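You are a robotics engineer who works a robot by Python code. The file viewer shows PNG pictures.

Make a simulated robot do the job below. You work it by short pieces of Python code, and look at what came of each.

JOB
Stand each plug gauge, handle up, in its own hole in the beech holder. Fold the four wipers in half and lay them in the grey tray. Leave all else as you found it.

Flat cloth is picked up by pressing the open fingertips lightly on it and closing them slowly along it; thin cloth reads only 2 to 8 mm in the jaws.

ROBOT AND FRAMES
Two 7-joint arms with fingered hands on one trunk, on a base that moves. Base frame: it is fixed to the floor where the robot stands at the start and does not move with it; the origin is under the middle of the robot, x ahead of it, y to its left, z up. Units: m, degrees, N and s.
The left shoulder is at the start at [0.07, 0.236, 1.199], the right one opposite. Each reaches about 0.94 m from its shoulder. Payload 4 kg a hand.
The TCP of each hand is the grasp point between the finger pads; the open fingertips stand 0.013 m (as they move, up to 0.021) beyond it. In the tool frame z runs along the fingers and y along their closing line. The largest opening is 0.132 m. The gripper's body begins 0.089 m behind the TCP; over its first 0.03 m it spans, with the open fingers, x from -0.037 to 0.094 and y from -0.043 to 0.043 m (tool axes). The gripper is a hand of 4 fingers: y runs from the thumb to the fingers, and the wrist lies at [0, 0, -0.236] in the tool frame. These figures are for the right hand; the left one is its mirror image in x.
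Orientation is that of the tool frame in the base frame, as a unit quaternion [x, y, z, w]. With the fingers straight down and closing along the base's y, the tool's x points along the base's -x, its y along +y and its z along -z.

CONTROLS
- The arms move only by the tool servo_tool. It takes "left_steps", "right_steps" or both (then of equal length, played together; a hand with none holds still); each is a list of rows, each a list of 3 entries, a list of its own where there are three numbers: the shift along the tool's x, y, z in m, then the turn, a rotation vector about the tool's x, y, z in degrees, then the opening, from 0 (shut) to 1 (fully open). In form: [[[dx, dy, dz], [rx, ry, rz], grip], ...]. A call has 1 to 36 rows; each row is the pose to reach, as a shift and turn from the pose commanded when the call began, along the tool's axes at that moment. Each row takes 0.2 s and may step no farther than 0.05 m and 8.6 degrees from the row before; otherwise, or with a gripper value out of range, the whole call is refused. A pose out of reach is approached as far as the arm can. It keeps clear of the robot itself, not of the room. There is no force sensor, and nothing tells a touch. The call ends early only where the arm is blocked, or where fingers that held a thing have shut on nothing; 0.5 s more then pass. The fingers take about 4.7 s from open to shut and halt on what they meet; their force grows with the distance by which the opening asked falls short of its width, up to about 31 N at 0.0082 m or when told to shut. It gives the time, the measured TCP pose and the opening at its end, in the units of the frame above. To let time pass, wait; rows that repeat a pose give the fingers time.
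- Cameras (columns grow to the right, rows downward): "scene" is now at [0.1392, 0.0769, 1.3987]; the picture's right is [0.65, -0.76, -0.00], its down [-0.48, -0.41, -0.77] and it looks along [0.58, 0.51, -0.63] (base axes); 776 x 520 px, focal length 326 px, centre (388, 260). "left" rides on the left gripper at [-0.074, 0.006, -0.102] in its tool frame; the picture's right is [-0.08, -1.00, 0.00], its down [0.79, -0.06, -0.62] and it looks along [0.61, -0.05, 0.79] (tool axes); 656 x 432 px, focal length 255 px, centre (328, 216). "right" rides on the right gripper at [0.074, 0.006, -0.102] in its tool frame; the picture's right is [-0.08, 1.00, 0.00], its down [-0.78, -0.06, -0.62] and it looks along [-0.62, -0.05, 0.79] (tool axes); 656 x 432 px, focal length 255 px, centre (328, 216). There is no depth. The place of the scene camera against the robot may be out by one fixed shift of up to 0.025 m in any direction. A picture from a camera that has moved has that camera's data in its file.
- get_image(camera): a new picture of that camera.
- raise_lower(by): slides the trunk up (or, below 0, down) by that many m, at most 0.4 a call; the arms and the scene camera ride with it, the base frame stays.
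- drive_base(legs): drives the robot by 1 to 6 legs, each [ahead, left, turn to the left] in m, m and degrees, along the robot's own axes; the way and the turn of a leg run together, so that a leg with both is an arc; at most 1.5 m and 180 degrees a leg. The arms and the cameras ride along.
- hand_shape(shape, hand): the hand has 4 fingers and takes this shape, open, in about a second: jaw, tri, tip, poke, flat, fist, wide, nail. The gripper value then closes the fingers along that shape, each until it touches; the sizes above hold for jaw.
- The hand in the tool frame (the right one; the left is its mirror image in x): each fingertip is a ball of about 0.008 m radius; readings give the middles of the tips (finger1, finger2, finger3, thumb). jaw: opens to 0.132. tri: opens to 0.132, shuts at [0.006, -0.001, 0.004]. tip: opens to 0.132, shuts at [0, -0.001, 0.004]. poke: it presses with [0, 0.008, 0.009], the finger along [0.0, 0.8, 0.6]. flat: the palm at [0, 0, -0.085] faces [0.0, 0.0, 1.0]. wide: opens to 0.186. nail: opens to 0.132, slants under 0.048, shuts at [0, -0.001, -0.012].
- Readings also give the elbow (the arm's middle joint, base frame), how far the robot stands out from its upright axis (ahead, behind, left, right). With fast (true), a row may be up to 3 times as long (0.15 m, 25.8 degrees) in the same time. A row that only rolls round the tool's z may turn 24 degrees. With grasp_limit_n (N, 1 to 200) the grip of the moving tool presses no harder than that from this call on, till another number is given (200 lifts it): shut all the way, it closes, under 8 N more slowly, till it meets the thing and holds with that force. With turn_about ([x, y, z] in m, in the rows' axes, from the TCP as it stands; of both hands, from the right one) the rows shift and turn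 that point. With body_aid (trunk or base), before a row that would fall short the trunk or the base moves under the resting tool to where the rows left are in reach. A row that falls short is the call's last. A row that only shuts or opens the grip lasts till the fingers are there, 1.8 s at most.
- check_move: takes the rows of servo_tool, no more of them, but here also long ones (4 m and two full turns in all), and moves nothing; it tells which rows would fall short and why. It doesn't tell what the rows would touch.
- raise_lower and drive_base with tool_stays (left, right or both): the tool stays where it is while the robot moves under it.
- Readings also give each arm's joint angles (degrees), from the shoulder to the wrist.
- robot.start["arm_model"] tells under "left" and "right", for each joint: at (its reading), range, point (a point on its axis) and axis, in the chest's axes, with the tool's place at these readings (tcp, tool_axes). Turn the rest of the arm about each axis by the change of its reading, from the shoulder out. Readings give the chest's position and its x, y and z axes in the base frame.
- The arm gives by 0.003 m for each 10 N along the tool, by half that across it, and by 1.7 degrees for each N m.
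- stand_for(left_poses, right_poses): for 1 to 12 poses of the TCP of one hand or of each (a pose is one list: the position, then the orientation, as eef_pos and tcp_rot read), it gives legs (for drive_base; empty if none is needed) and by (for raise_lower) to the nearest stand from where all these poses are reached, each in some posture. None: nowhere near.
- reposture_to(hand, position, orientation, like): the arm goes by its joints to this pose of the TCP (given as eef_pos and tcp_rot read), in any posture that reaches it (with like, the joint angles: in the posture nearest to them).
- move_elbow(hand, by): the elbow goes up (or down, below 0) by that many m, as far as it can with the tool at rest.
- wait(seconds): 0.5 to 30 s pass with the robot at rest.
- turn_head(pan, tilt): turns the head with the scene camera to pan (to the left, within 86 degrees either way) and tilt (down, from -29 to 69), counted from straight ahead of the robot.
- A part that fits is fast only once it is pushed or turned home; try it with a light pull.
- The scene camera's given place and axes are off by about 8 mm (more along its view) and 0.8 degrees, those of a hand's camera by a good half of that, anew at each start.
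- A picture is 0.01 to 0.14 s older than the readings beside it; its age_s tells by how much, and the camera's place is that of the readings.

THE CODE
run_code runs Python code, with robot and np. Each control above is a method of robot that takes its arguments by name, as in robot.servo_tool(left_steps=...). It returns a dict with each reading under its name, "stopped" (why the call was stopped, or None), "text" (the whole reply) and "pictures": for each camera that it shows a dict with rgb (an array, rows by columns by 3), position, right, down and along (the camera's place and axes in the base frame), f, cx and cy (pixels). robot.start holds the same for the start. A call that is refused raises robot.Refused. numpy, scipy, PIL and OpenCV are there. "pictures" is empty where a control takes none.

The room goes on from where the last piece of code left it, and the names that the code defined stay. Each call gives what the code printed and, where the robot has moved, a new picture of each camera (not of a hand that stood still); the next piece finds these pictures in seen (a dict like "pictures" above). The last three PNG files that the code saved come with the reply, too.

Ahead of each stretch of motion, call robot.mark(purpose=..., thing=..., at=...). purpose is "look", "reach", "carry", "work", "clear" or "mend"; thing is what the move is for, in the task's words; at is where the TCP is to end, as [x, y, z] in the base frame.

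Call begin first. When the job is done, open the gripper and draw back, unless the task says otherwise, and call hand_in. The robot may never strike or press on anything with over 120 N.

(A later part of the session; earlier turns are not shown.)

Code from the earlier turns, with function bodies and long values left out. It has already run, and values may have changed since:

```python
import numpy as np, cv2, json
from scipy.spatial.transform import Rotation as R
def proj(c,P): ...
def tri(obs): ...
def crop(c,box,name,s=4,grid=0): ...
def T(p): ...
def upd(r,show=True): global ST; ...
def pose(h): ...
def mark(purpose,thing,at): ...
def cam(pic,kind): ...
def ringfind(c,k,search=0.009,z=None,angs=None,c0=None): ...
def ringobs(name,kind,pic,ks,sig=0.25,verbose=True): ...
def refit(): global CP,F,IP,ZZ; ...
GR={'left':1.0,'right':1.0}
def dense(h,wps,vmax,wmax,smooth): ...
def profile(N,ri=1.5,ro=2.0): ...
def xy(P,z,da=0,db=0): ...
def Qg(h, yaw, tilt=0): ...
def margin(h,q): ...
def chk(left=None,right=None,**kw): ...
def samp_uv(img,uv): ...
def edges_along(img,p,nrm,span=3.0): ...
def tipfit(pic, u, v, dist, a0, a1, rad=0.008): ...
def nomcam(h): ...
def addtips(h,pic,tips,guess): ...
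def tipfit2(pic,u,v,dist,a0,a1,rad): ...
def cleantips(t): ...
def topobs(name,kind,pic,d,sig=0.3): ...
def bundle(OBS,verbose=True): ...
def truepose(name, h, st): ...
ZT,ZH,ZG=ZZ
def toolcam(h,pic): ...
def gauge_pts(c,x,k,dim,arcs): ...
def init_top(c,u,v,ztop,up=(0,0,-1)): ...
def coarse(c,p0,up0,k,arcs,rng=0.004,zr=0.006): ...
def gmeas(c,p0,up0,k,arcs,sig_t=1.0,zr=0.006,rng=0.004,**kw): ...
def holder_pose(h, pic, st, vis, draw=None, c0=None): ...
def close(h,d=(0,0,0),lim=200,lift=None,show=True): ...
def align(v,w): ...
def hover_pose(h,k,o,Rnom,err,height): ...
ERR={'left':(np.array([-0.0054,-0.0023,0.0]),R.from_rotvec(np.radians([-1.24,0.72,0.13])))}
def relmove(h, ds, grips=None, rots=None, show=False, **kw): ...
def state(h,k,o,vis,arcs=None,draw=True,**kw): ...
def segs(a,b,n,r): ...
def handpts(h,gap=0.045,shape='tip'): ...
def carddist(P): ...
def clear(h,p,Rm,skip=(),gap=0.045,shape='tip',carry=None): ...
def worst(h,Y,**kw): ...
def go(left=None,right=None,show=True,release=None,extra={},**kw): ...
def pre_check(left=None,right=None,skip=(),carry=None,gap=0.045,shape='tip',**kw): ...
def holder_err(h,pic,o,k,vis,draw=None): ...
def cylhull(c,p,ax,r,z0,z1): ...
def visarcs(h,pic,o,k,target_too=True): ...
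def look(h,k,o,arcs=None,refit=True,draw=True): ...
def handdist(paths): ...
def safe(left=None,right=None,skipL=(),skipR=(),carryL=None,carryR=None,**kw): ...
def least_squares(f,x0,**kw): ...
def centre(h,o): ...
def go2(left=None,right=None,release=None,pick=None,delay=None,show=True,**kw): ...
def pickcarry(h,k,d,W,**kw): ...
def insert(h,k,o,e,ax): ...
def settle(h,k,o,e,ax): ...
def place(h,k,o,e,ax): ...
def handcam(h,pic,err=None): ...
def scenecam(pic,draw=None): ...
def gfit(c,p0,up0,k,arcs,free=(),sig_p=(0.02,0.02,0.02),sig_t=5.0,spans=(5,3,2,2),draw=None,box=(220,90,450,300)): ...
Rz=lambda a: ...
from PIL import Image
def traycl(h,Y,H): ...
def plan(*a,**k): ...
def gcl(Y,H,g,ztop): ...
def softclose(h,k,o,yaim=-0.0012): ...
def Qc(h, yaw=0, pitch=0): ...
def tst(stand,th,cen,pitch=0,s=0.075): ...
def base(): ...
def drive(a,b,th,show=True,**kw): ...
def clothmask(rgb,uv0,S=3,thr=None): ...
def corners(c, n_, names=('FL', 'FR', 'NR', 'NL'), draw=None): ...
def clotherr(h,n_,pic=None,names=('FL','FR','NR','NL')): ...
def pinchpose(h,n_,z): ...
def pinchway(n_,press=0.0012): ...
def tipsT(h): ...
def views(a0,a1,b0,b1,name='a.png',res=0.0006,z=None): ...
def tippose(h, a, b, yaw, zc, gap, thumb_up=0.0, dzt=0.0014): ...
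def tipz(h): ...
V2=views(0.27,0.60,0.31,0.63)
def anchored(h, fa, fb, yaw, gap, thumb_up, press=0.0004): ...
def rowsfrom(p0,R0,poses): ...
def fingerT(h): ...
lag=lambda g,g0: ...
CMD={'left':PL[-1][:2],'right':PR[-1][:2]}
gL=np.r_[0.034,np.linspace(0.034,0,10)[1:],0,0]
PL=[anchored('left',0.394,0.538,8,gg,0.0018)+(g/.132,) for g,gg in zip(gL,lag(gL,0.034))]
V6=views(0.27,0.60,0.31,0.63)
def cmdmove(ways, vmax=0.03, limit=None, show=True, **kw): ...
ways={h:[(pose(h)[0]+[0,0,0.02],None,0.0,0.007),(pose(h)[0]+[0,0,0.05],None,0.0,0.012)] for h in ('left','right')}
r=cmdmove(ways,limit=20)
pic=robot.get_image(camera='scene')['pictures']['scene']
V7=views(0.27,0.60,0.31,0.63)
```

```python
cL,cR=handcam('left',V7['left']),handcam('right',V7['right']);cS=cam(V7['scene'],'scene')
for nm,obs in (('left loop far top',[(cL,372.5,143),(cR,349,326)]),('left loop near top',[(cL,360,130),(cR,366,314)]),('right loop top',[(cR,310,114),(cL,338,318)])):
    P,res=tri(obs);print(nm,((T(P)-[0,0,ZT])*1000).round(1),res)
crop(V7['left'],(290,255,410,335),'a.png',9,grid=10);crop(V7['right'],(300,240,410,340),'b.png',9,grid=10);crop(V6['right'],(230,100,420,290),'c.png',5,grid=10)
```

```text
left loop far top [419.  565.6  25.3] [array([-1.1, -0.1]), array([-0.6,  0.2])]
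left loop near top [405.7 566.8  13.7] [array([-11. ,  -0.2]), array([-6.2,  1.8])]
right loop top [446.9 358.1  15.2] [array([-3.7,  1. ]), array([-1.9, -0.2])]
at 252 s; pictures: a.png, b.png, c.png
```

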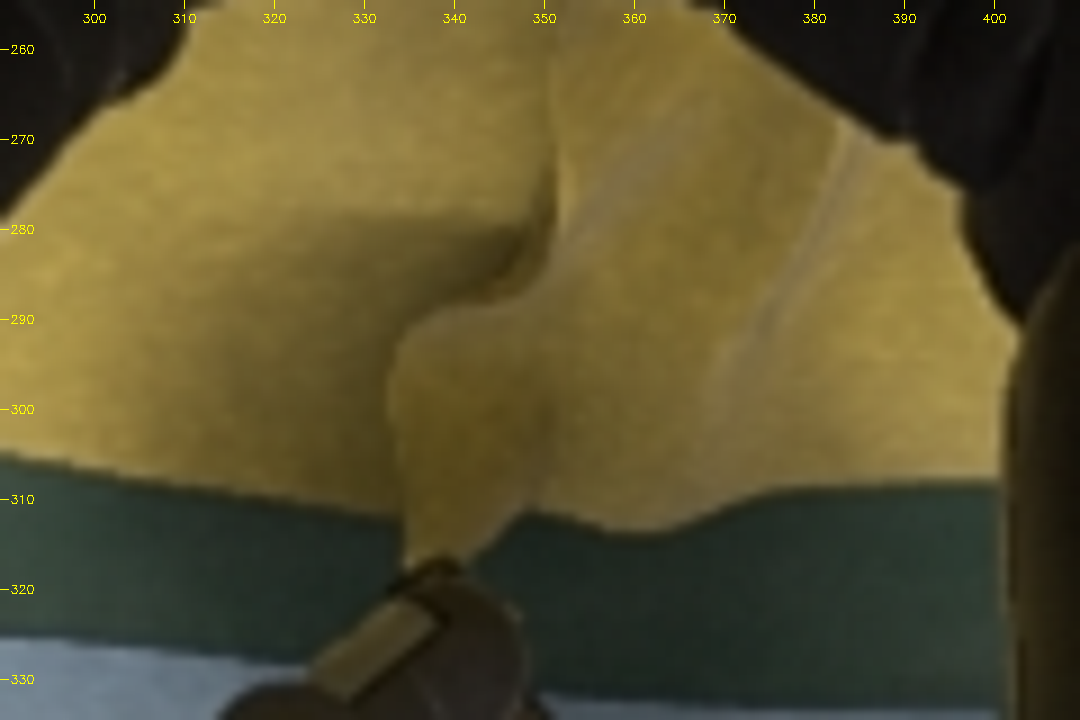

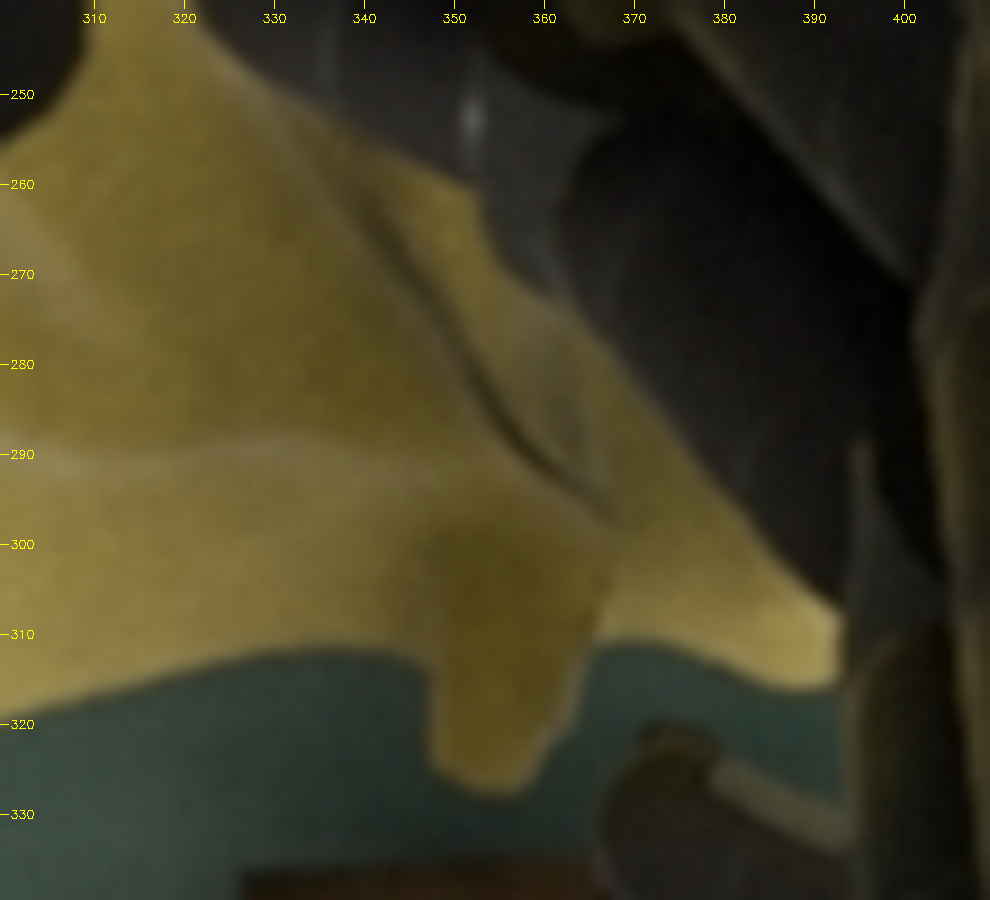

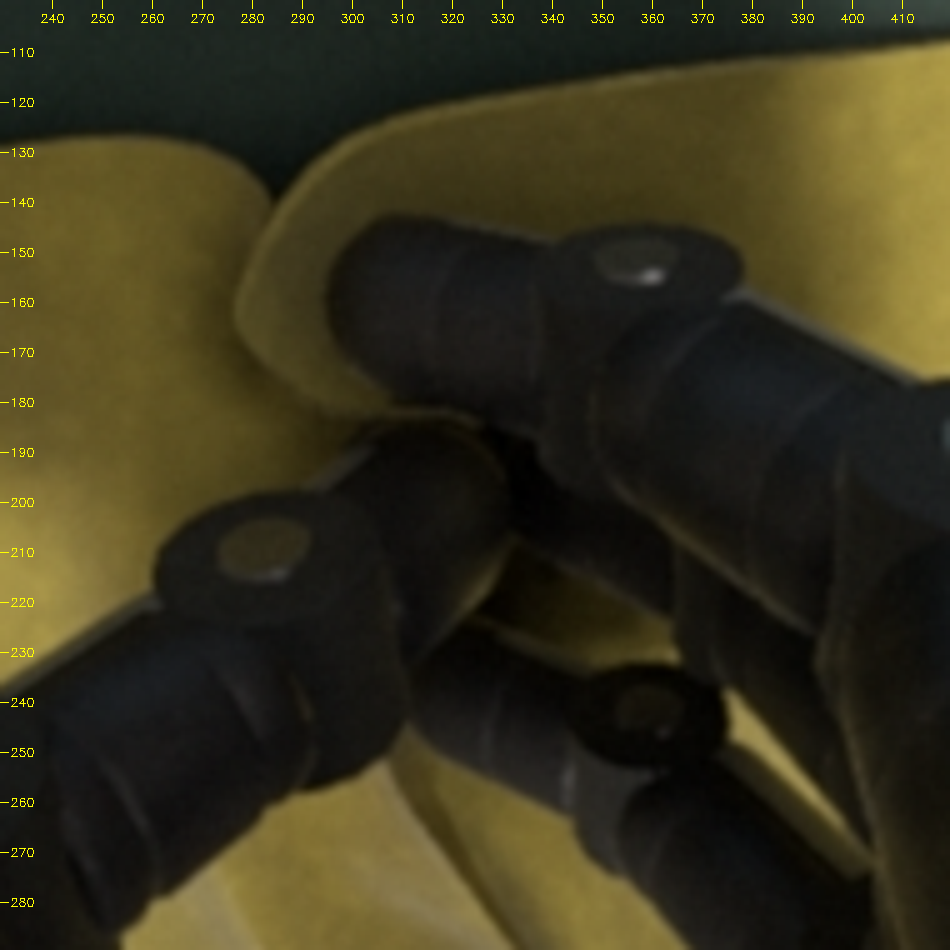

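```python
def tipdraw(h,pic,tips,name,box):
    c_=toolcam(h,pic);S=7
    im=cv2.resize(pic['rgb'][box[1]:box[3],box[0]:box[2]],None,fx=S,fy=S,interpolation=cv2.INTER_CUBIC);im=np.clip(im*1.8,0,255).astype(np.uint8)
    for t in tips:
        t=np.array(t);d=t-c_['position'];d/=np.linalg.norm(d);e1=np.cross(d,[0,1,0]);e1/=np.linalg.norm(e1);e2=np.cross(d,e1)
        for rr,col in ((0.008,(0,255,255)),(0.010,(255,0,255))):
            th=np.radians(np.arange(0,360,10));uv=proj(c_,t+rr*(np.outer(np.cos(th),e1)+np.outer(np.sin(th),e2)))
            for q in uv: cv2.circle(im,(int((q[0]-box[0])*S),int((q[1]-box[1])*S)),1,col,-1)
    Image.fromarray(im).save(name)
tipdraw('left',V2['left'],[[-0.023,0.0352,0.005],[0,0.0352,0.005],[0.023,0.0352,0.005],[0,-0.0368,0.0033]],'a.png',(225,125,450,260))
tipdraw('right',V2['right'],[[0.023,0.032,0.005],[0,0.032,0.005],[-0.023,0.032,0.005],[0,-0.0336,0.0033]],'b.png',(215,125,440,260))
```

```text
at 252 s; pictures: a.png, b.png
```

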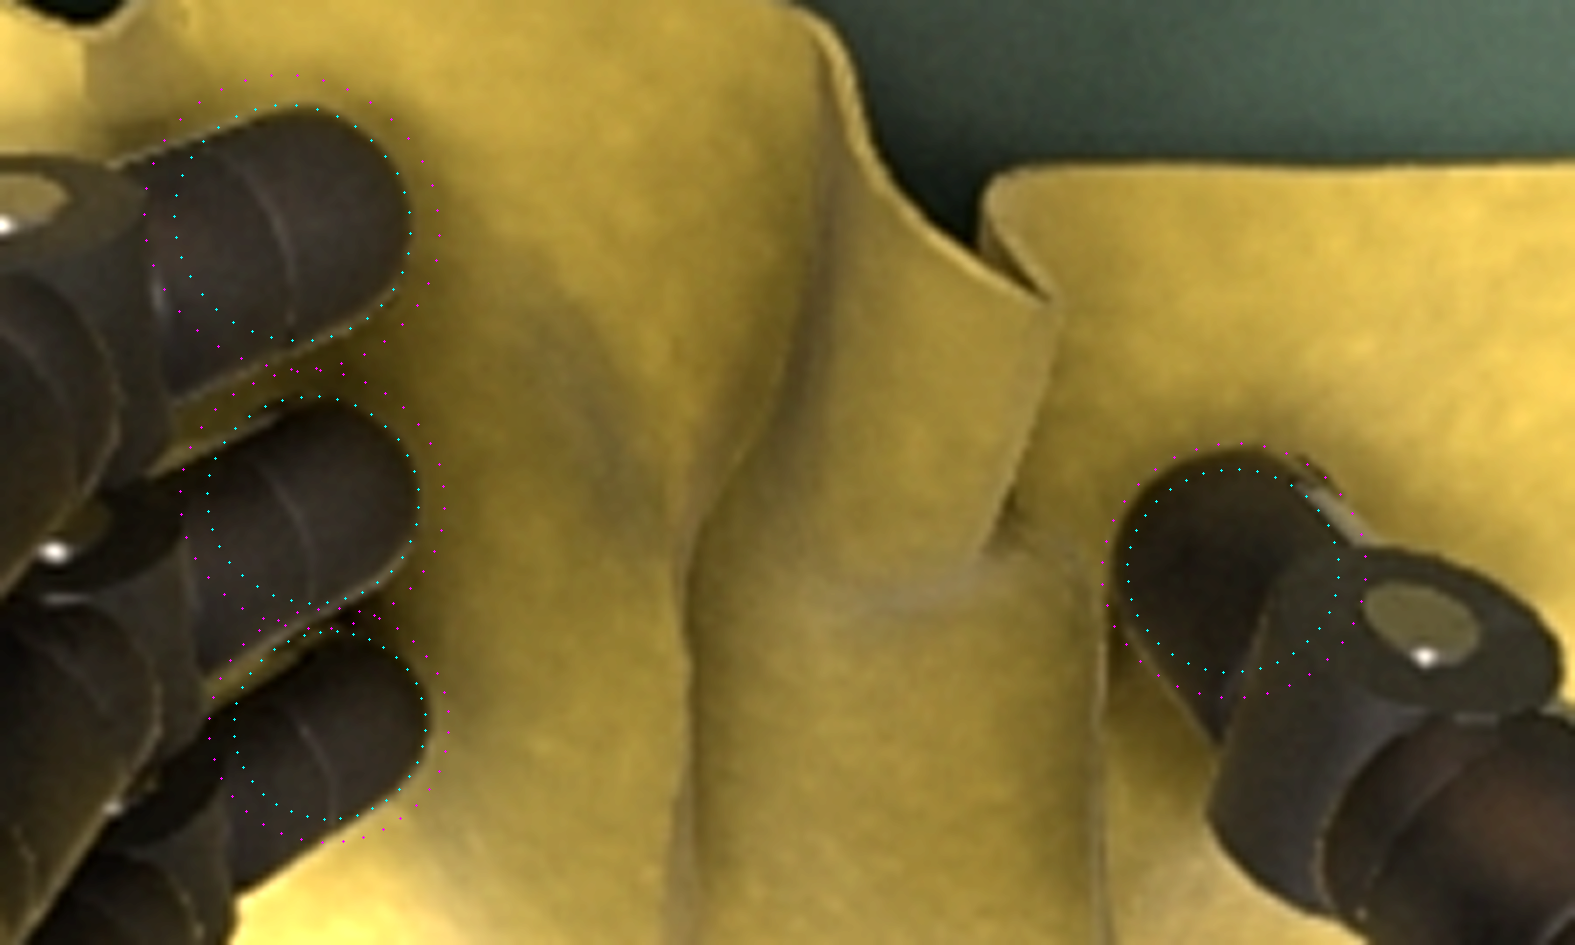

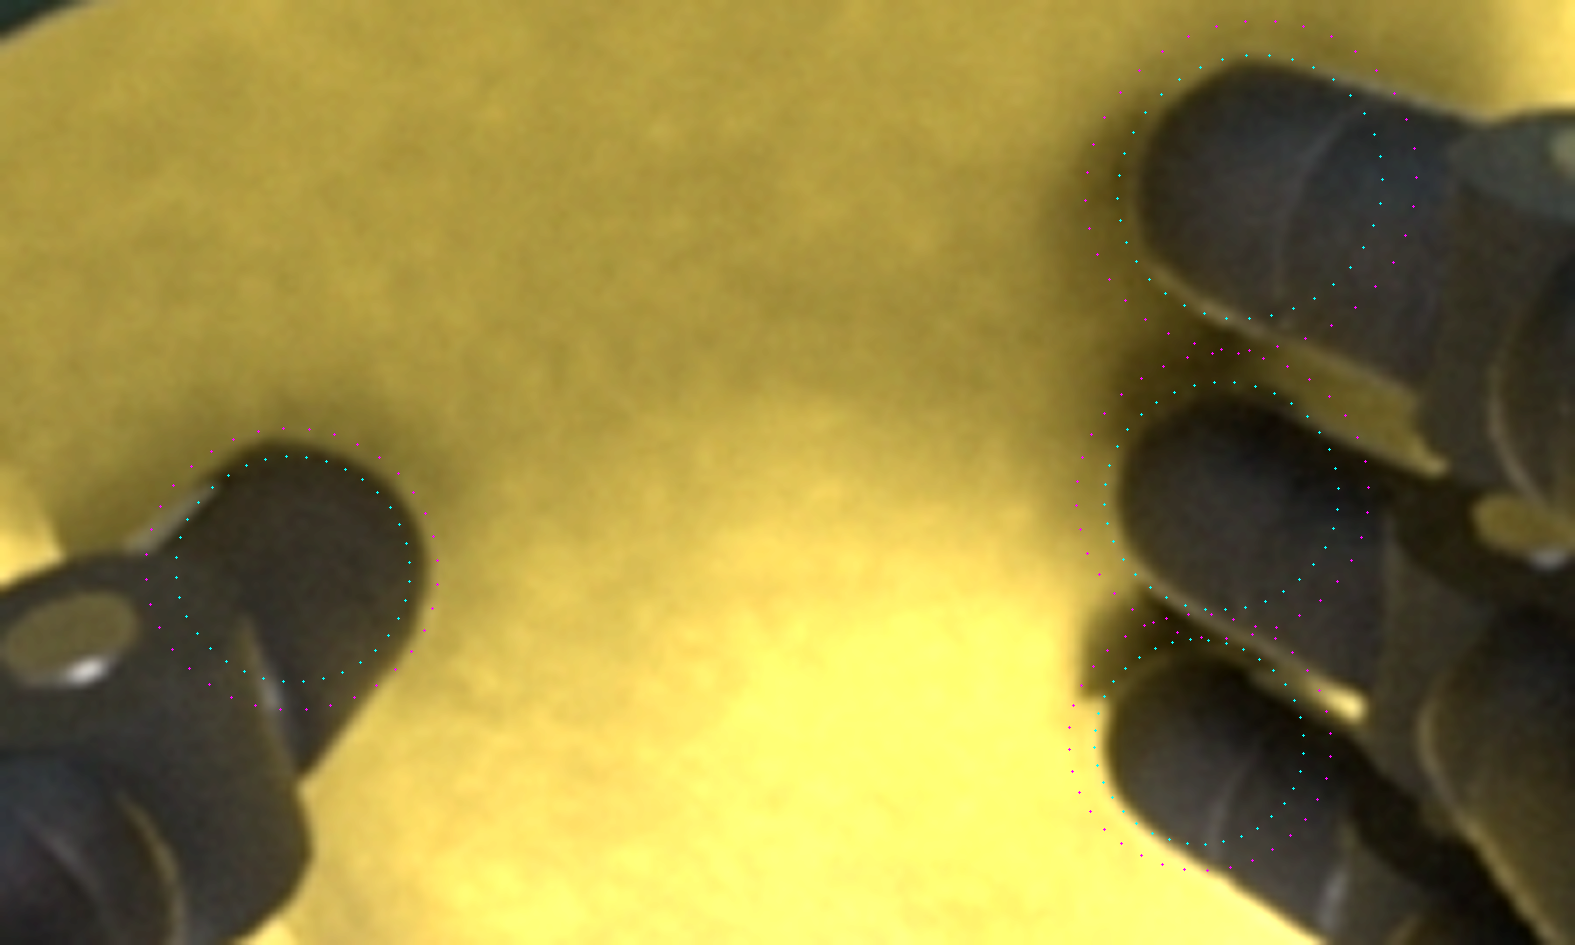

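```python
ZS={'left':0.8650,'right':0.8633}     # told height of the tips' underside at first firm touch
def clothpose(h,a,b,yaw,press=0.0012,pitch=-0.4):
    Rt=Qc(h,yaw,pitch);m=Rt.apply([0,-0.0008,0.0128])
    return np.array([a-m[0]-ERR[h][0][0],b-m[1]-ERR[h][0][1],ZS[h]-press-m[2]]),ERR[h][1].inv()*Rt
def surf(h): return (tipz(h)-[7.8,7.8,7.8,9.5]).round(1)
CMD={h:pose(h) for h in ('left','right')}
gl0,gr0=0.035,0.037
pL,RL=clothpose('left',0.406,0.551,8);pR,RR_=clothpose('right',0.440,0.369,4)
ways={'left':[(pL+[0,0,0.042],RL,gl0/.132,0.003),(pL+[0,0,0.005],RL,None,0.009),(pL,RL,None,0.0025)],
      'right':[(pR+[0,0,0.042],RR_,gr0/.132,0.003),(pR+[0,0,0.005],RR_,None,0.009),(pR,RR_,None,0.0025)]}
GR['left'],GR['right']=gl0/.132,gr0/.132
mark('mend','yellow wiper',pL)
r=cmdmove(ways,limit=8)
for h in ways: print(h,((pose(h)[0]-CMD[h][0])*1000).round(1),np.degrees((pose(h)[1]*CMD[h][1].inv()).as_rotvec()).round(2),surf(h),ST[h+'_fingertips'])
V8=views(0.27,0.60,0.31,0.63)
```

```text
t 255.3 stopped None base [-0.0919  0.611 ] 0.59 chest z 1.4409
  left [0.4096 0.5522 0.8779] yaw,tilts [-82.3  -1.2   0.6] gap 0.0358 elbow [0.295 0.772 1.333] [73.9, -9.1, -117.9, 58.7, -60.5, -2.7, -11.6]
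  right [0.4392 0.3629 0.8769] yaw,tilts [93.7  0.7  0.6] gap 0.0362 elbow [0.278 0.215 1.373] [80.3, 33.1, -123.4, 79.4, -50.5, -0.7, -44.8]
left [ 0.3 -0.5  1.3] [-0.09 -0.06 -0.12] [864.6 865.7 864.8 865.4] [[-0.0226, 0.0255, 0.0056], [0.0003, 0.0256, 0.0046], [0.0229, 0.0253, 0.0055], [0.0005, -0.0267, 0.0028]]
right [ 0.6 -0.   2. ] [ 0.14 -0.14 -0.17] [864.5 863.7 863.2 863.5] [[0.0223, 0.0264, 0.0047], [0.0005, 0.0274, 0.0055], [-0.0227, 0.0262, 0.0061], [0.0004, -0.0276, 0.0038]]
at 255 s; pictures: scene, right, left, a.png
```

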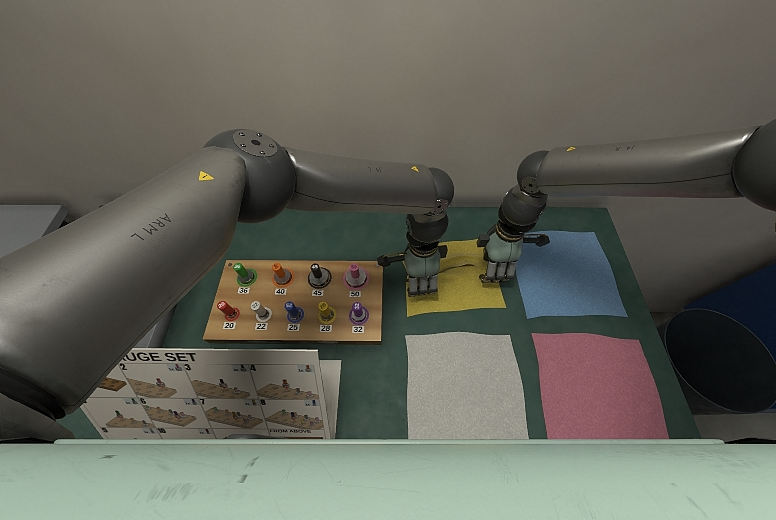

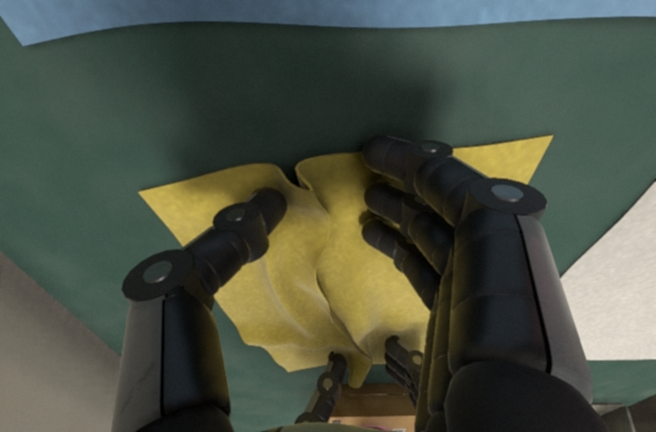

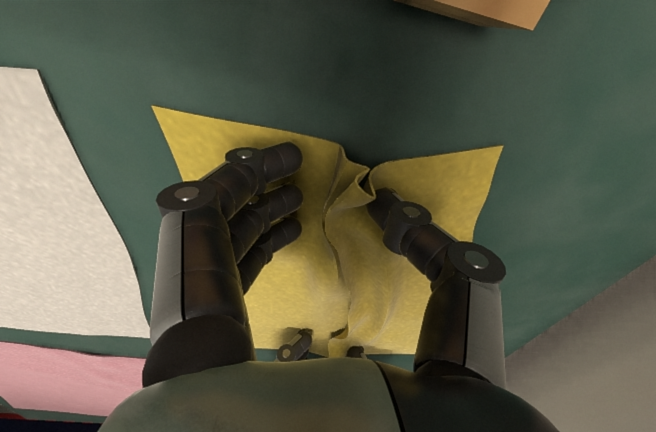

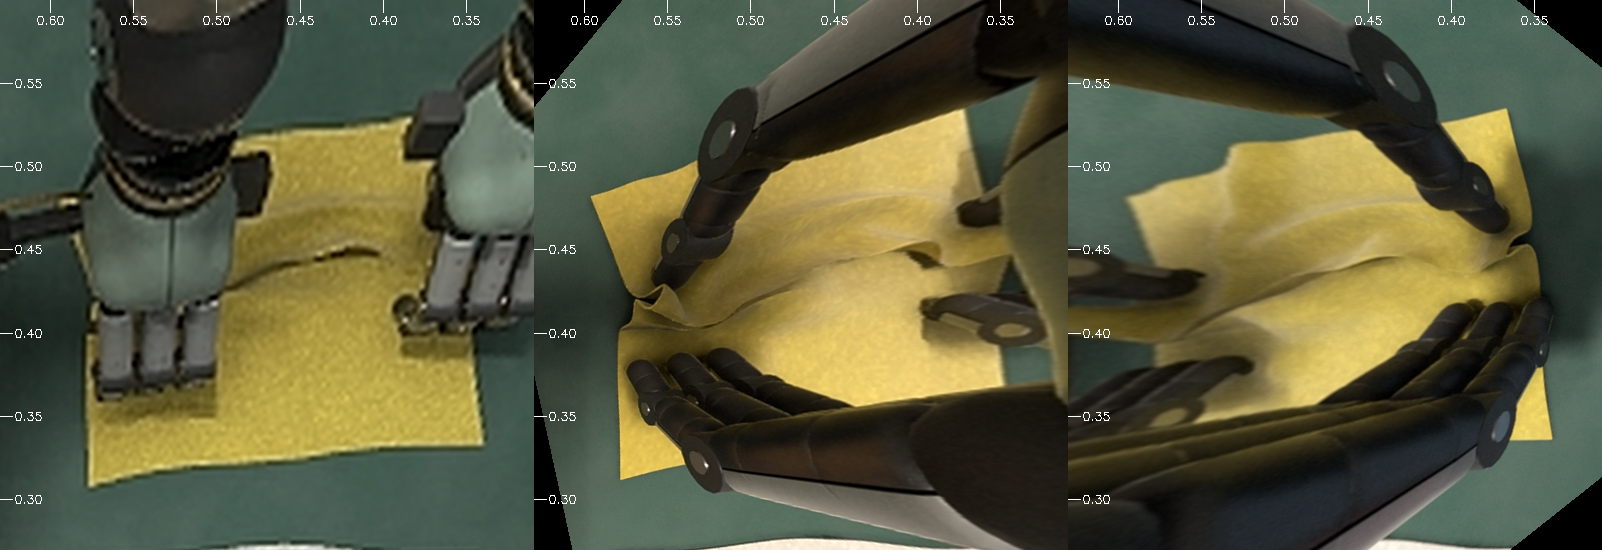

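```python
def stage(g1,n,shift,dz={},limit=8,hold=0):
    st={}
    for h in g1:
        p0,R0=CMD[h];u=R0.apply([0,-1,0]);u[2]=0;g0=GR[h]*.132
        gs=np.linspace(g0,g1[h],n+1)[1:];f=np.linspace(0,1,n+1)[1:]
        P=[(p0+u*shift[h]*ff+[0,0,dz.get(h,0)],R0,g/.132) for g,ff in zip(gs,f)];P+=[P[-1]]*hold
        st[h+'_steps']=rowsfrom(p0,R0,P);CMD[h]=P[-1][:2];GR[h]=P[-1][2]
    r=robot.servo_tool(**st,grasp_limit_n=limit);upd(r)
    for h in g1:
        print(h,((pose(h)[0]-CMD[h][0])*1000).round(1),np.degrees((pose(h)[1]*CMD[h][1].inv()).as_rotvec()).round(2),surf(h),ST[h+'_fingertips'])
        if r['stopped']: CMD[h]=pose(h)
    return r
mark('work','yellow wiper',pL)
r=stage({'left':0.0145,'right':0.0145},6,{'left':0.006,'right':0.008},dz={'right':0.0005})
V9=views(0.27,0.60,0.31,0.63)
crop(V9['left'],(220,100,440,280),'b.png',4);crop(V9['right'],(220,100,440,280),'c.png',4)
```

```text
t 257.0 stopped None base [-0.0919  0.611 ] 0.59 chest z 1.4407
  left [0.415  0.553  0.8773] yaw,tilts [-82.1  -1.1   0.6] gap 0.0202 elbow [0.294 0.769 1.333] [73.9, -9.5, -118.1, 57.1, -60.5, -1.8, -12.4]
  right [0.446  0.3637 0.8755] yaw,tilts [93.8  1.   0.5] gap 0.0186 elbow [0.28  0.22  1.371] [80.1, 32.2, -123.3, 77.5, -50.7, 0.4, -45.3]
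left [-0.3 -0.5  0.7] [-0.01  0.02  0.04] [865.6 866.2 865.3 866.4] [[-0.0225, 0.0184, 0.004], [0.0008, 0.016, 0.0034], [0.0237, 0.0152, 0.0043], [0.0006, -0.0135, 0.0013]]
right [-0.6  0.1  0.1] [ 0.07  0.1  -0.08] [863.1 864.1 863.5 864.8] [[0.0224, 0.0143, 0.0047], [-0.0004, 0.0163, 0.0037], [-0.0227, 0.0151, 0.0044], [0.0006, -0.0122, 0.0011]]
at 258 s; pictures: scene, right, left, a.png, b.png, c.png
```

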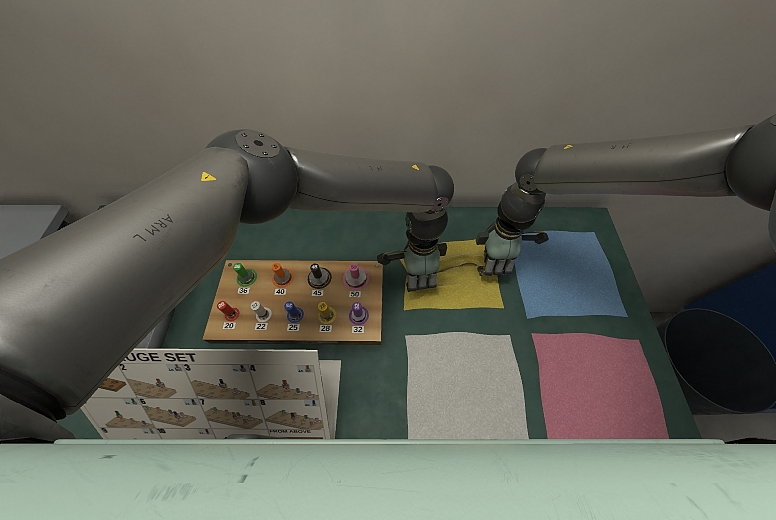

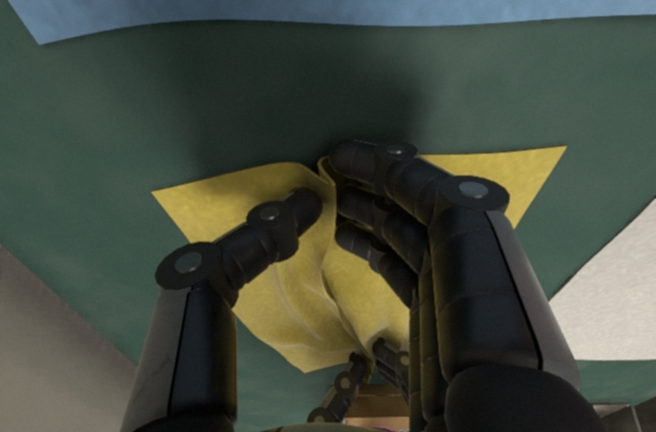

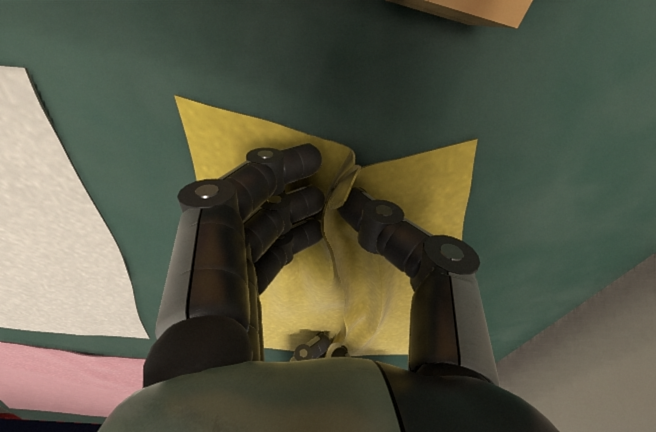

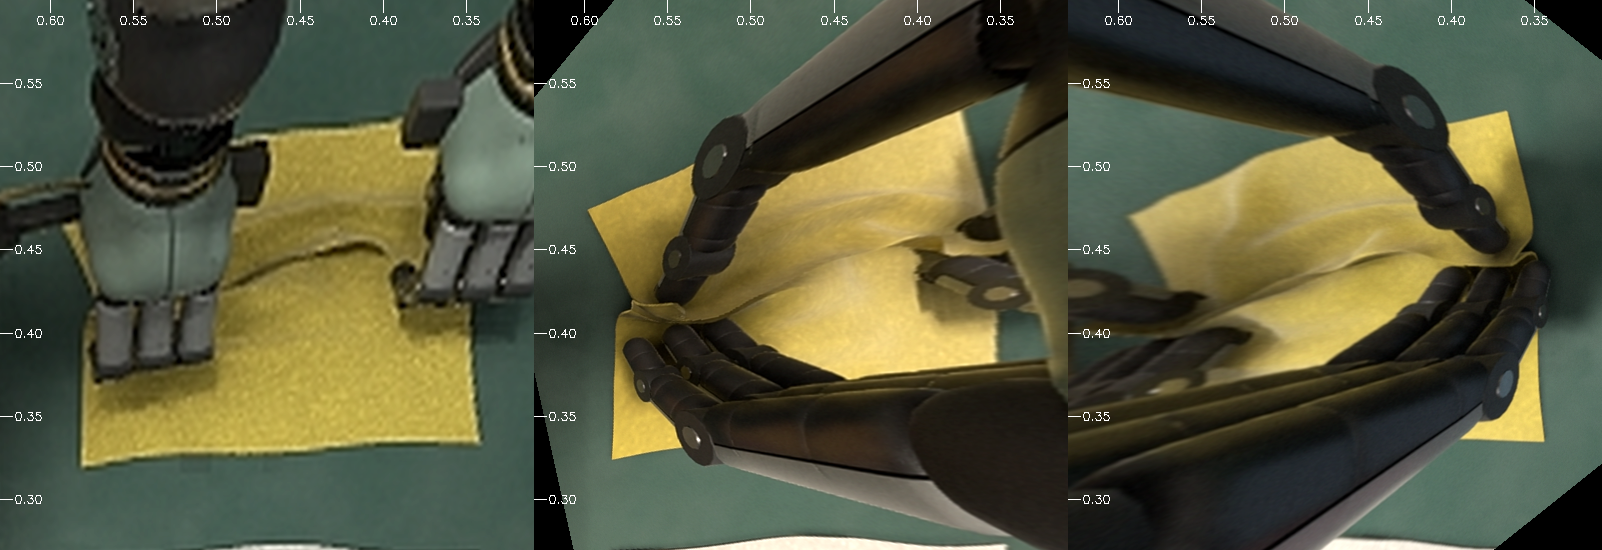

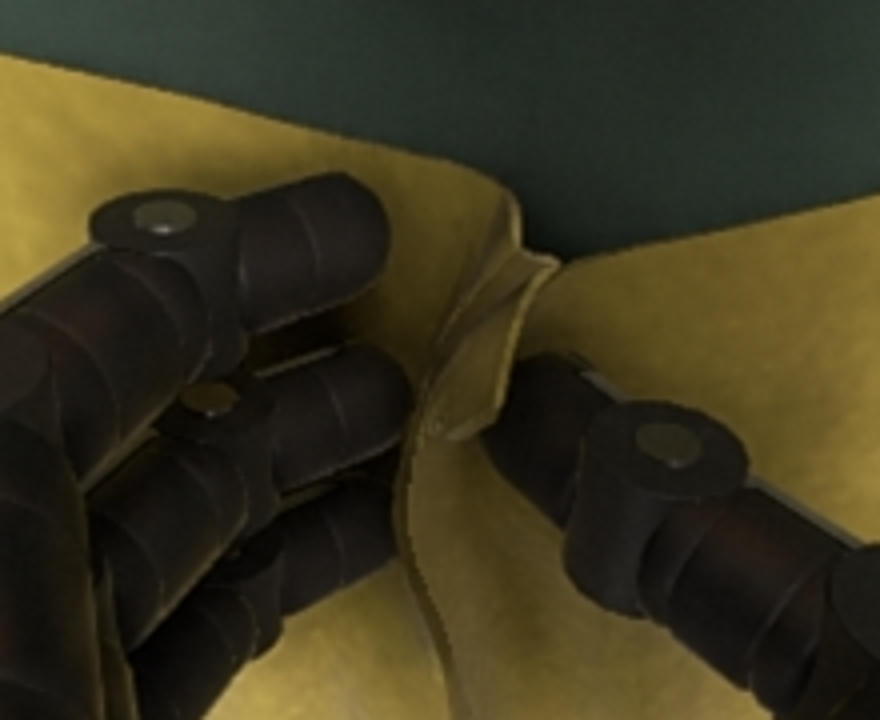

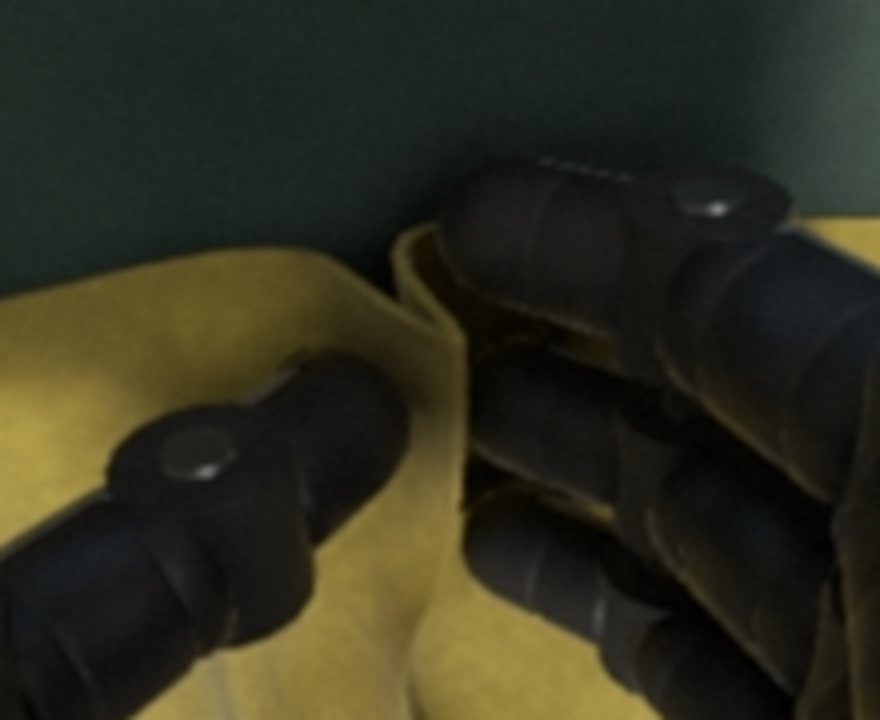

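```python
r=stage({'left':0.0,'right':0.0},1,{'left':0.0,'right':0.0},dz={'right':-0.001,'left':-0.0005},limit=7,hold=1)
V10=views(0.27,0.60,0.31,0.63)
crop(V10['left'],(220,100,440,280),'b.png',4);crop(V10['right'],(220,100,440,280),'c.png',4)
```

```text
t 259.1 stopped None base [-0.0919  0.6109] 0.59 chest z 1.4407
  left [0.4145 0.5528 0.8775] yaw,tilts [-82.1  -1.1   0.6] gap 0.0104 elbow [0.294 0.769 1.333] [73.9, -9.5, -118.1, 57.0, -60.5, -1.7, -12.5]
  right [0.4459 0.3636 0.8755] yaw,tilts [93.7  1.   0.5] gap 0.0077 elbow [0.28  0.221 1.371] [80.0, 32.0, -123.3, 77.3, -50.7, 0.5, -45.4]
left [-0.7 -0.7  1.4] [-0.01  0.02  0.04] [864.8 865.2 865.8 866.8] [[-0.0224, 0.0135, 0.005], [-0.0004, 0.0121, 0.0046], [0.0226, 0.0105, 0.004], [-0.0001, -0.0108, 0.0011]]
right [-0.7  0.1  1.1] [ 0.07  0.1  -0.17] [863.8 862.6 863.8 863.7] [[0.0234, 0.0088, 0.0039], [-0.0002, 0.0124, 0.0052], [-0.0229, 0.0072, 0.004], [-0.0005, -0.0097, 0.0022]]
at 259 s; pictures: scene, right, a.png, b.png, c.png
```

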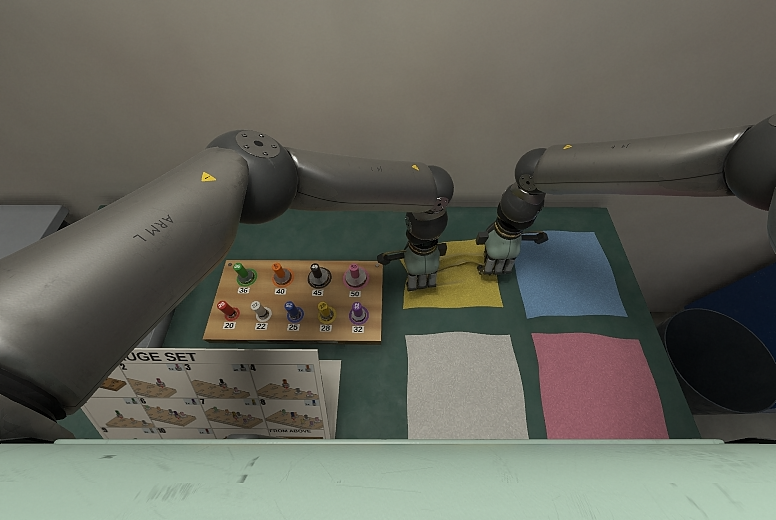

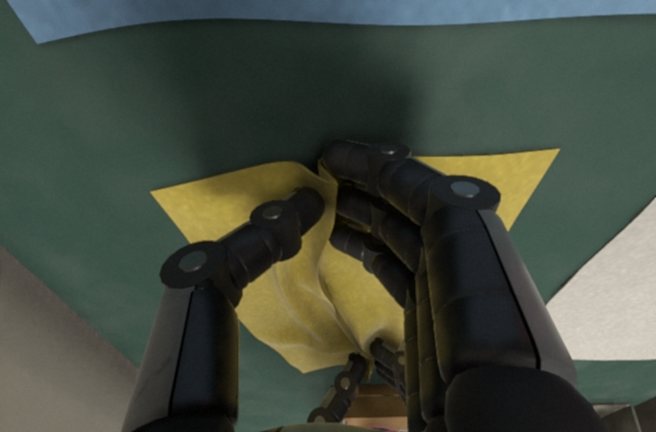

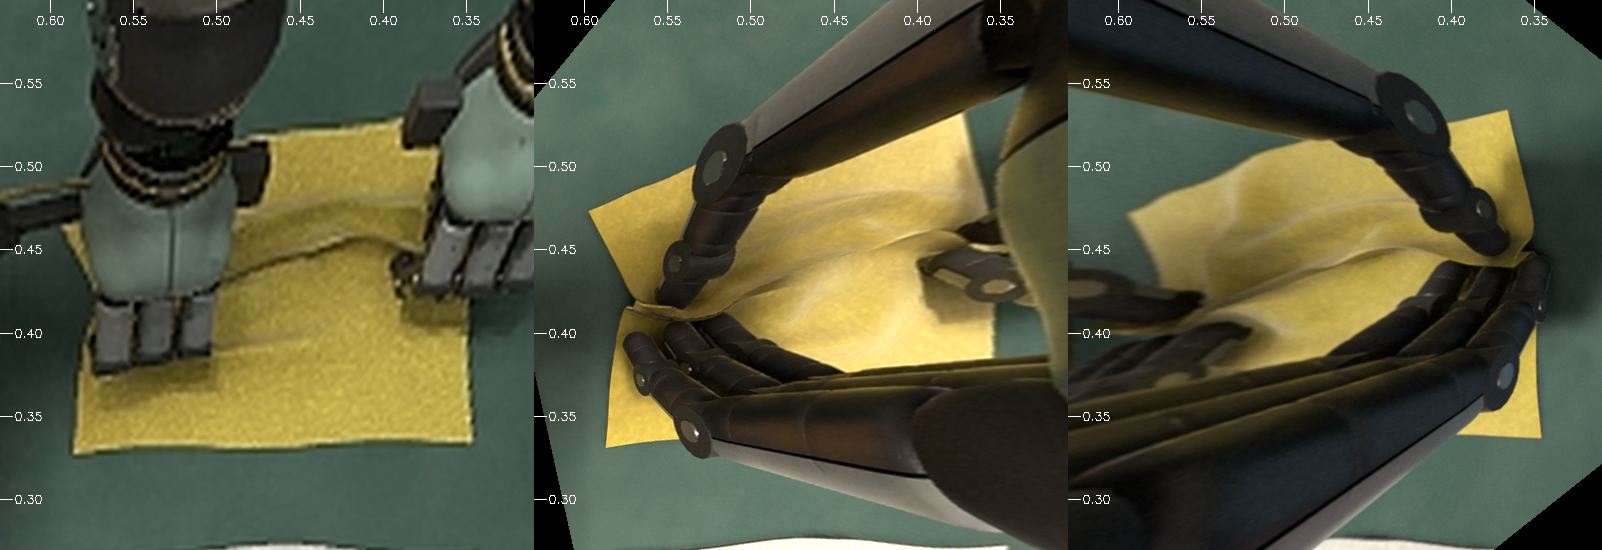

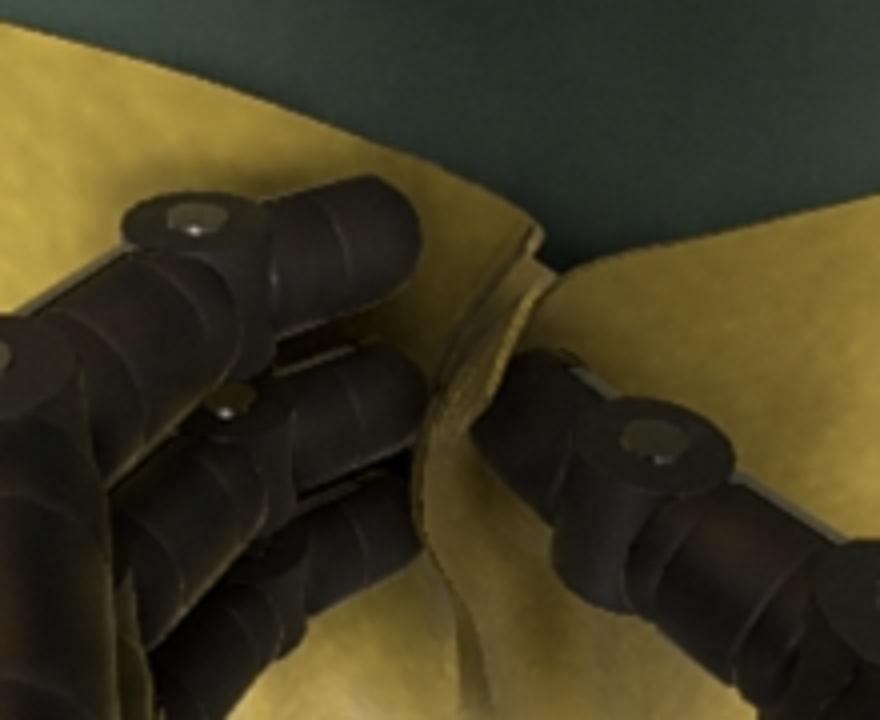

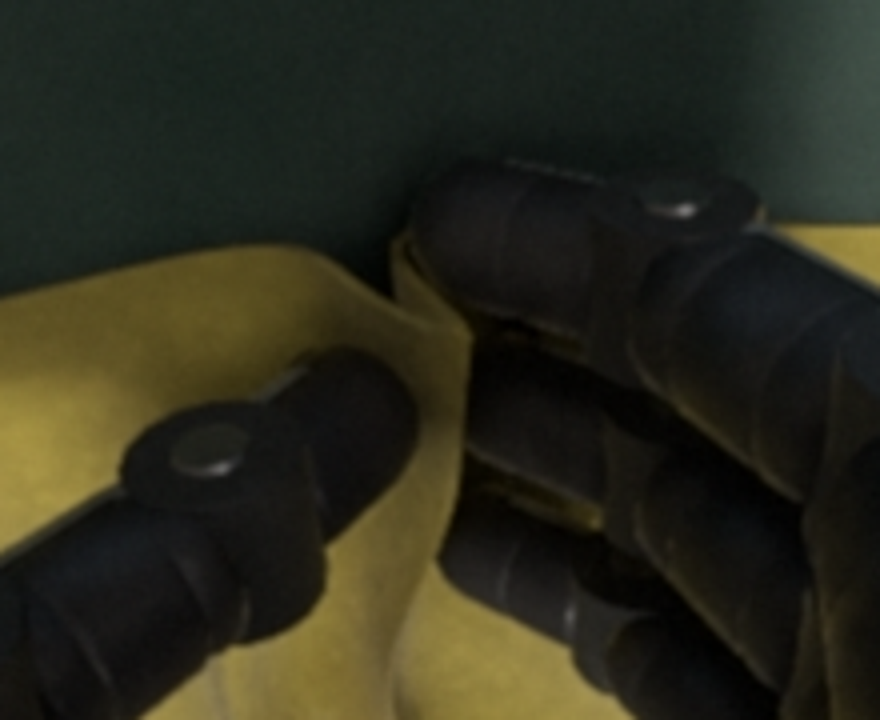

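```python
ways={h:[(pose(h)[0]+[0,0,0.015],None,0.0,0.005),(pose(h)[0]+[0,0,0.04],None,0.0,0.01)] for h in ('left','right')}
mark('work','yellow wiper',ways['left'][-1][0])
r=cmdmove(ways)
for h in ways: print(ST[h+'_fingertips'])
pic=robot.get_image(camera='scene')['pictures']['scene'];crop(pic,(370,190,560,350),'a.png',5)
```

```text
t 261.2 stopped None base [-0.0919  0.611 ] 0.59 chest z 1.4407
  left [0.4156 0.5523 0.9172] yaw,tilts [-82.3  -1.4   0.6] gap 0.0045 elbow [0.305 0.783 1.358] [78.1, -6.9, -114.7, 64.3, -64.1, -2.7, -9.3]
  right [0.4457 0.3638 0.9154] yaw,tilts [93.7  0.9  0.6] gap 0.0024 elbow [0.277 0.205 1.395] [84.4, 35.1, -121.9, 83.5, -54.7, 0.0, -43.5]
[[-0.0231, 0.0085, 0.0041], [0.0004, 0.0101, 0.0052], [0.0229, 0.0069, 0.004], [0.0005, -0.0089, 0.0021]]
[[0.0227, 0.0049, 0.0039], [-0.0003, 0.0105, 0.0038], [-0.0226, 0.005, 0.0037], [-0.0004, -0.0069, 0.0018]]
at 261 s; pictures: scene, right, left, a.png
```

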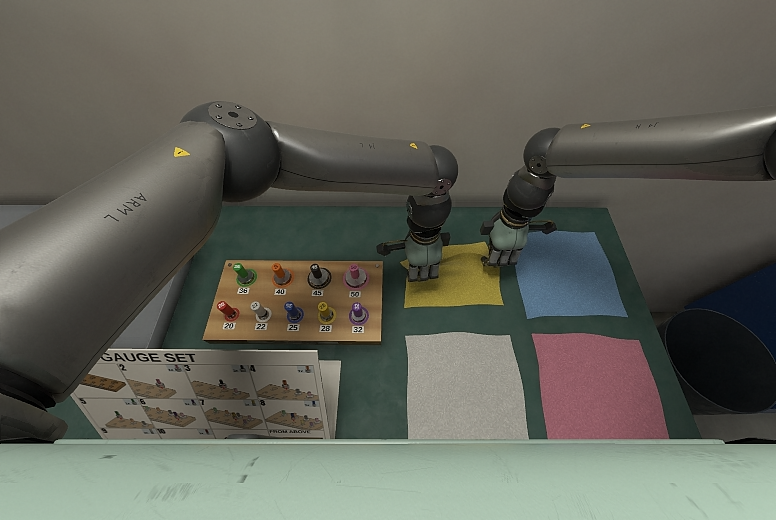

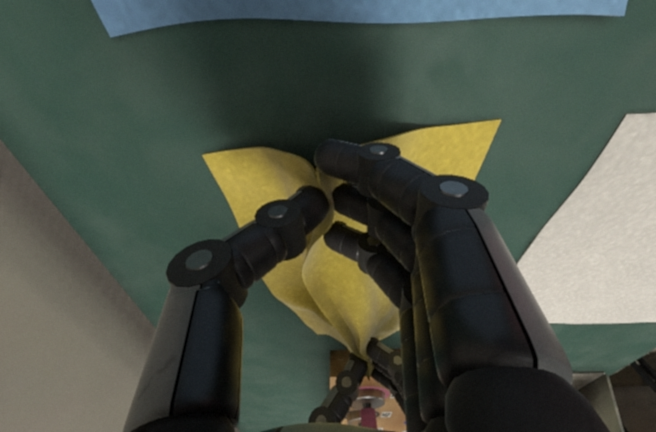

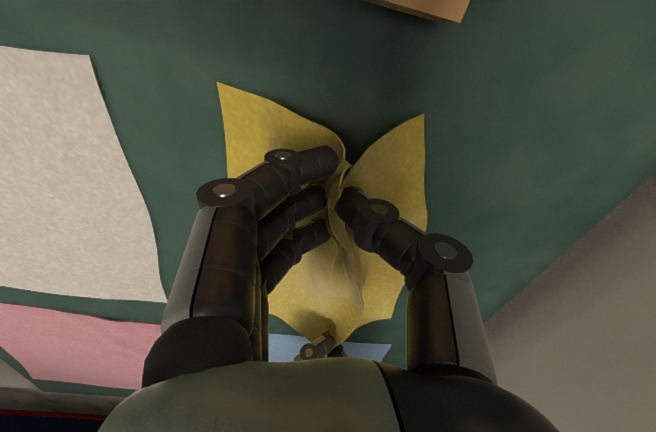

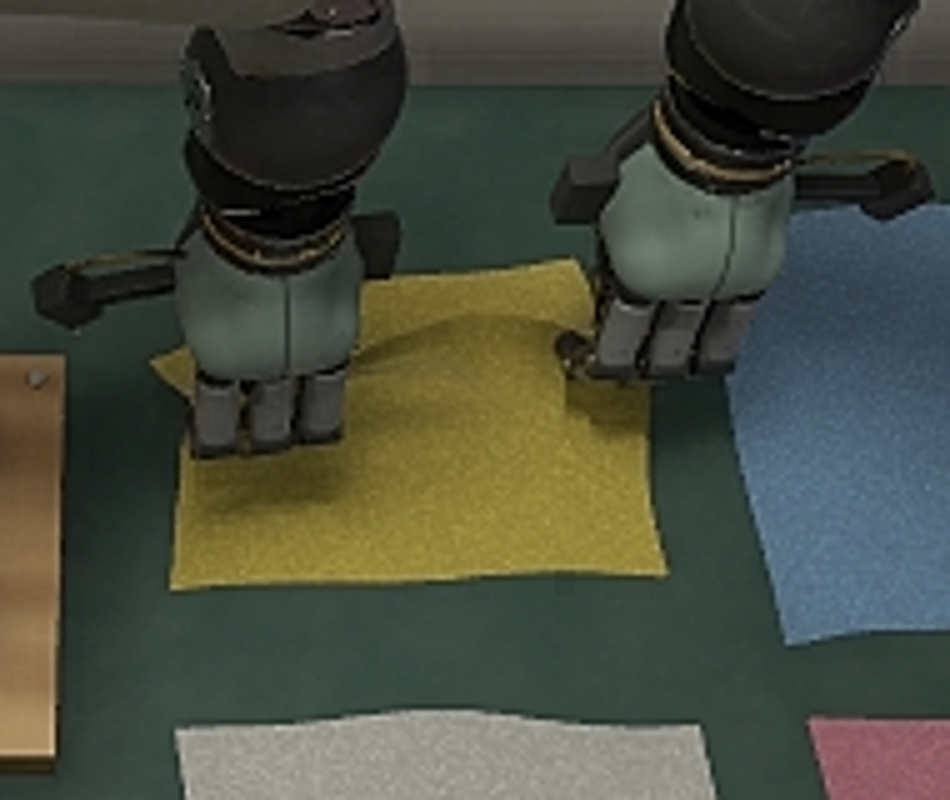

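```python
def pairpose(h,a,b,z,s,yaw=0,pitch=0,da=0):
    sg=1 if h=='left' else -1
    Rt=Qc(h,yaw,pitch);pt=np.array([a,b,z])+R.from_euler('z',yaw,degrees=True).apply([sg*da,sg*s,0])
    return pt-ERR[h][0],ERR[h][1].inv()*Rt
ways={}
for h in ('left','right'):
    p1,R1=pairpose(h,0.425,0.46,1.02,0.096)
    p0=pose(h)[0];ways[h]=[(xy(p0*0.7+p1*0.3,0.96),None,0.0,0.016),(p1,R1,0.0,0.02)]
mark('work','yellow wiper',ways['left'][-1][0])
r=cmdmove(ways)
for h in ways: print(ST[h+'_fingertips'])
pic=robot.get_image(camera='scene')['pictures']['scene'];crop(pic,(370,170,560,330),'a.png',5,grid=10)
```

```text
t 264.2 stopped None base [-0.0919  0.611 ] 0.59 chest z 1.441
  left [0.4292 0.5581 1.0219] yaw,tilts [-90.1  -1.3   0.6] gap 0.0038 elbow [0.319 0.807 1.425] [89.0, -2.9, -108.8, 74.2, -71.8, 2.4, -12.9]
  right [0.4242 0.3586 1.0233] yaw,tilts [90.   0.5  0.6] gap 0.0013 elbow [0.252 0.164 1.457] [96.4, 43.4, -118.5, 100.0, -65.2, 1.1, -33.8]
[[-0.0228, 0.0073, 0.004], [0.0004, 0.0101, 0.0052], [0.023, 0.0067, 0.0044], [0.0005, -0.0089, 0.0021]]
[[0.0227, 0.0049, 0.0039], [0.0002, 0.0109, 0.0051], [-0.0233, 0.0036, 0.0041], [-0.0004, -0.0069, 0.0018]]
at 264 s; pictures: scene, right, left, a.png
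```

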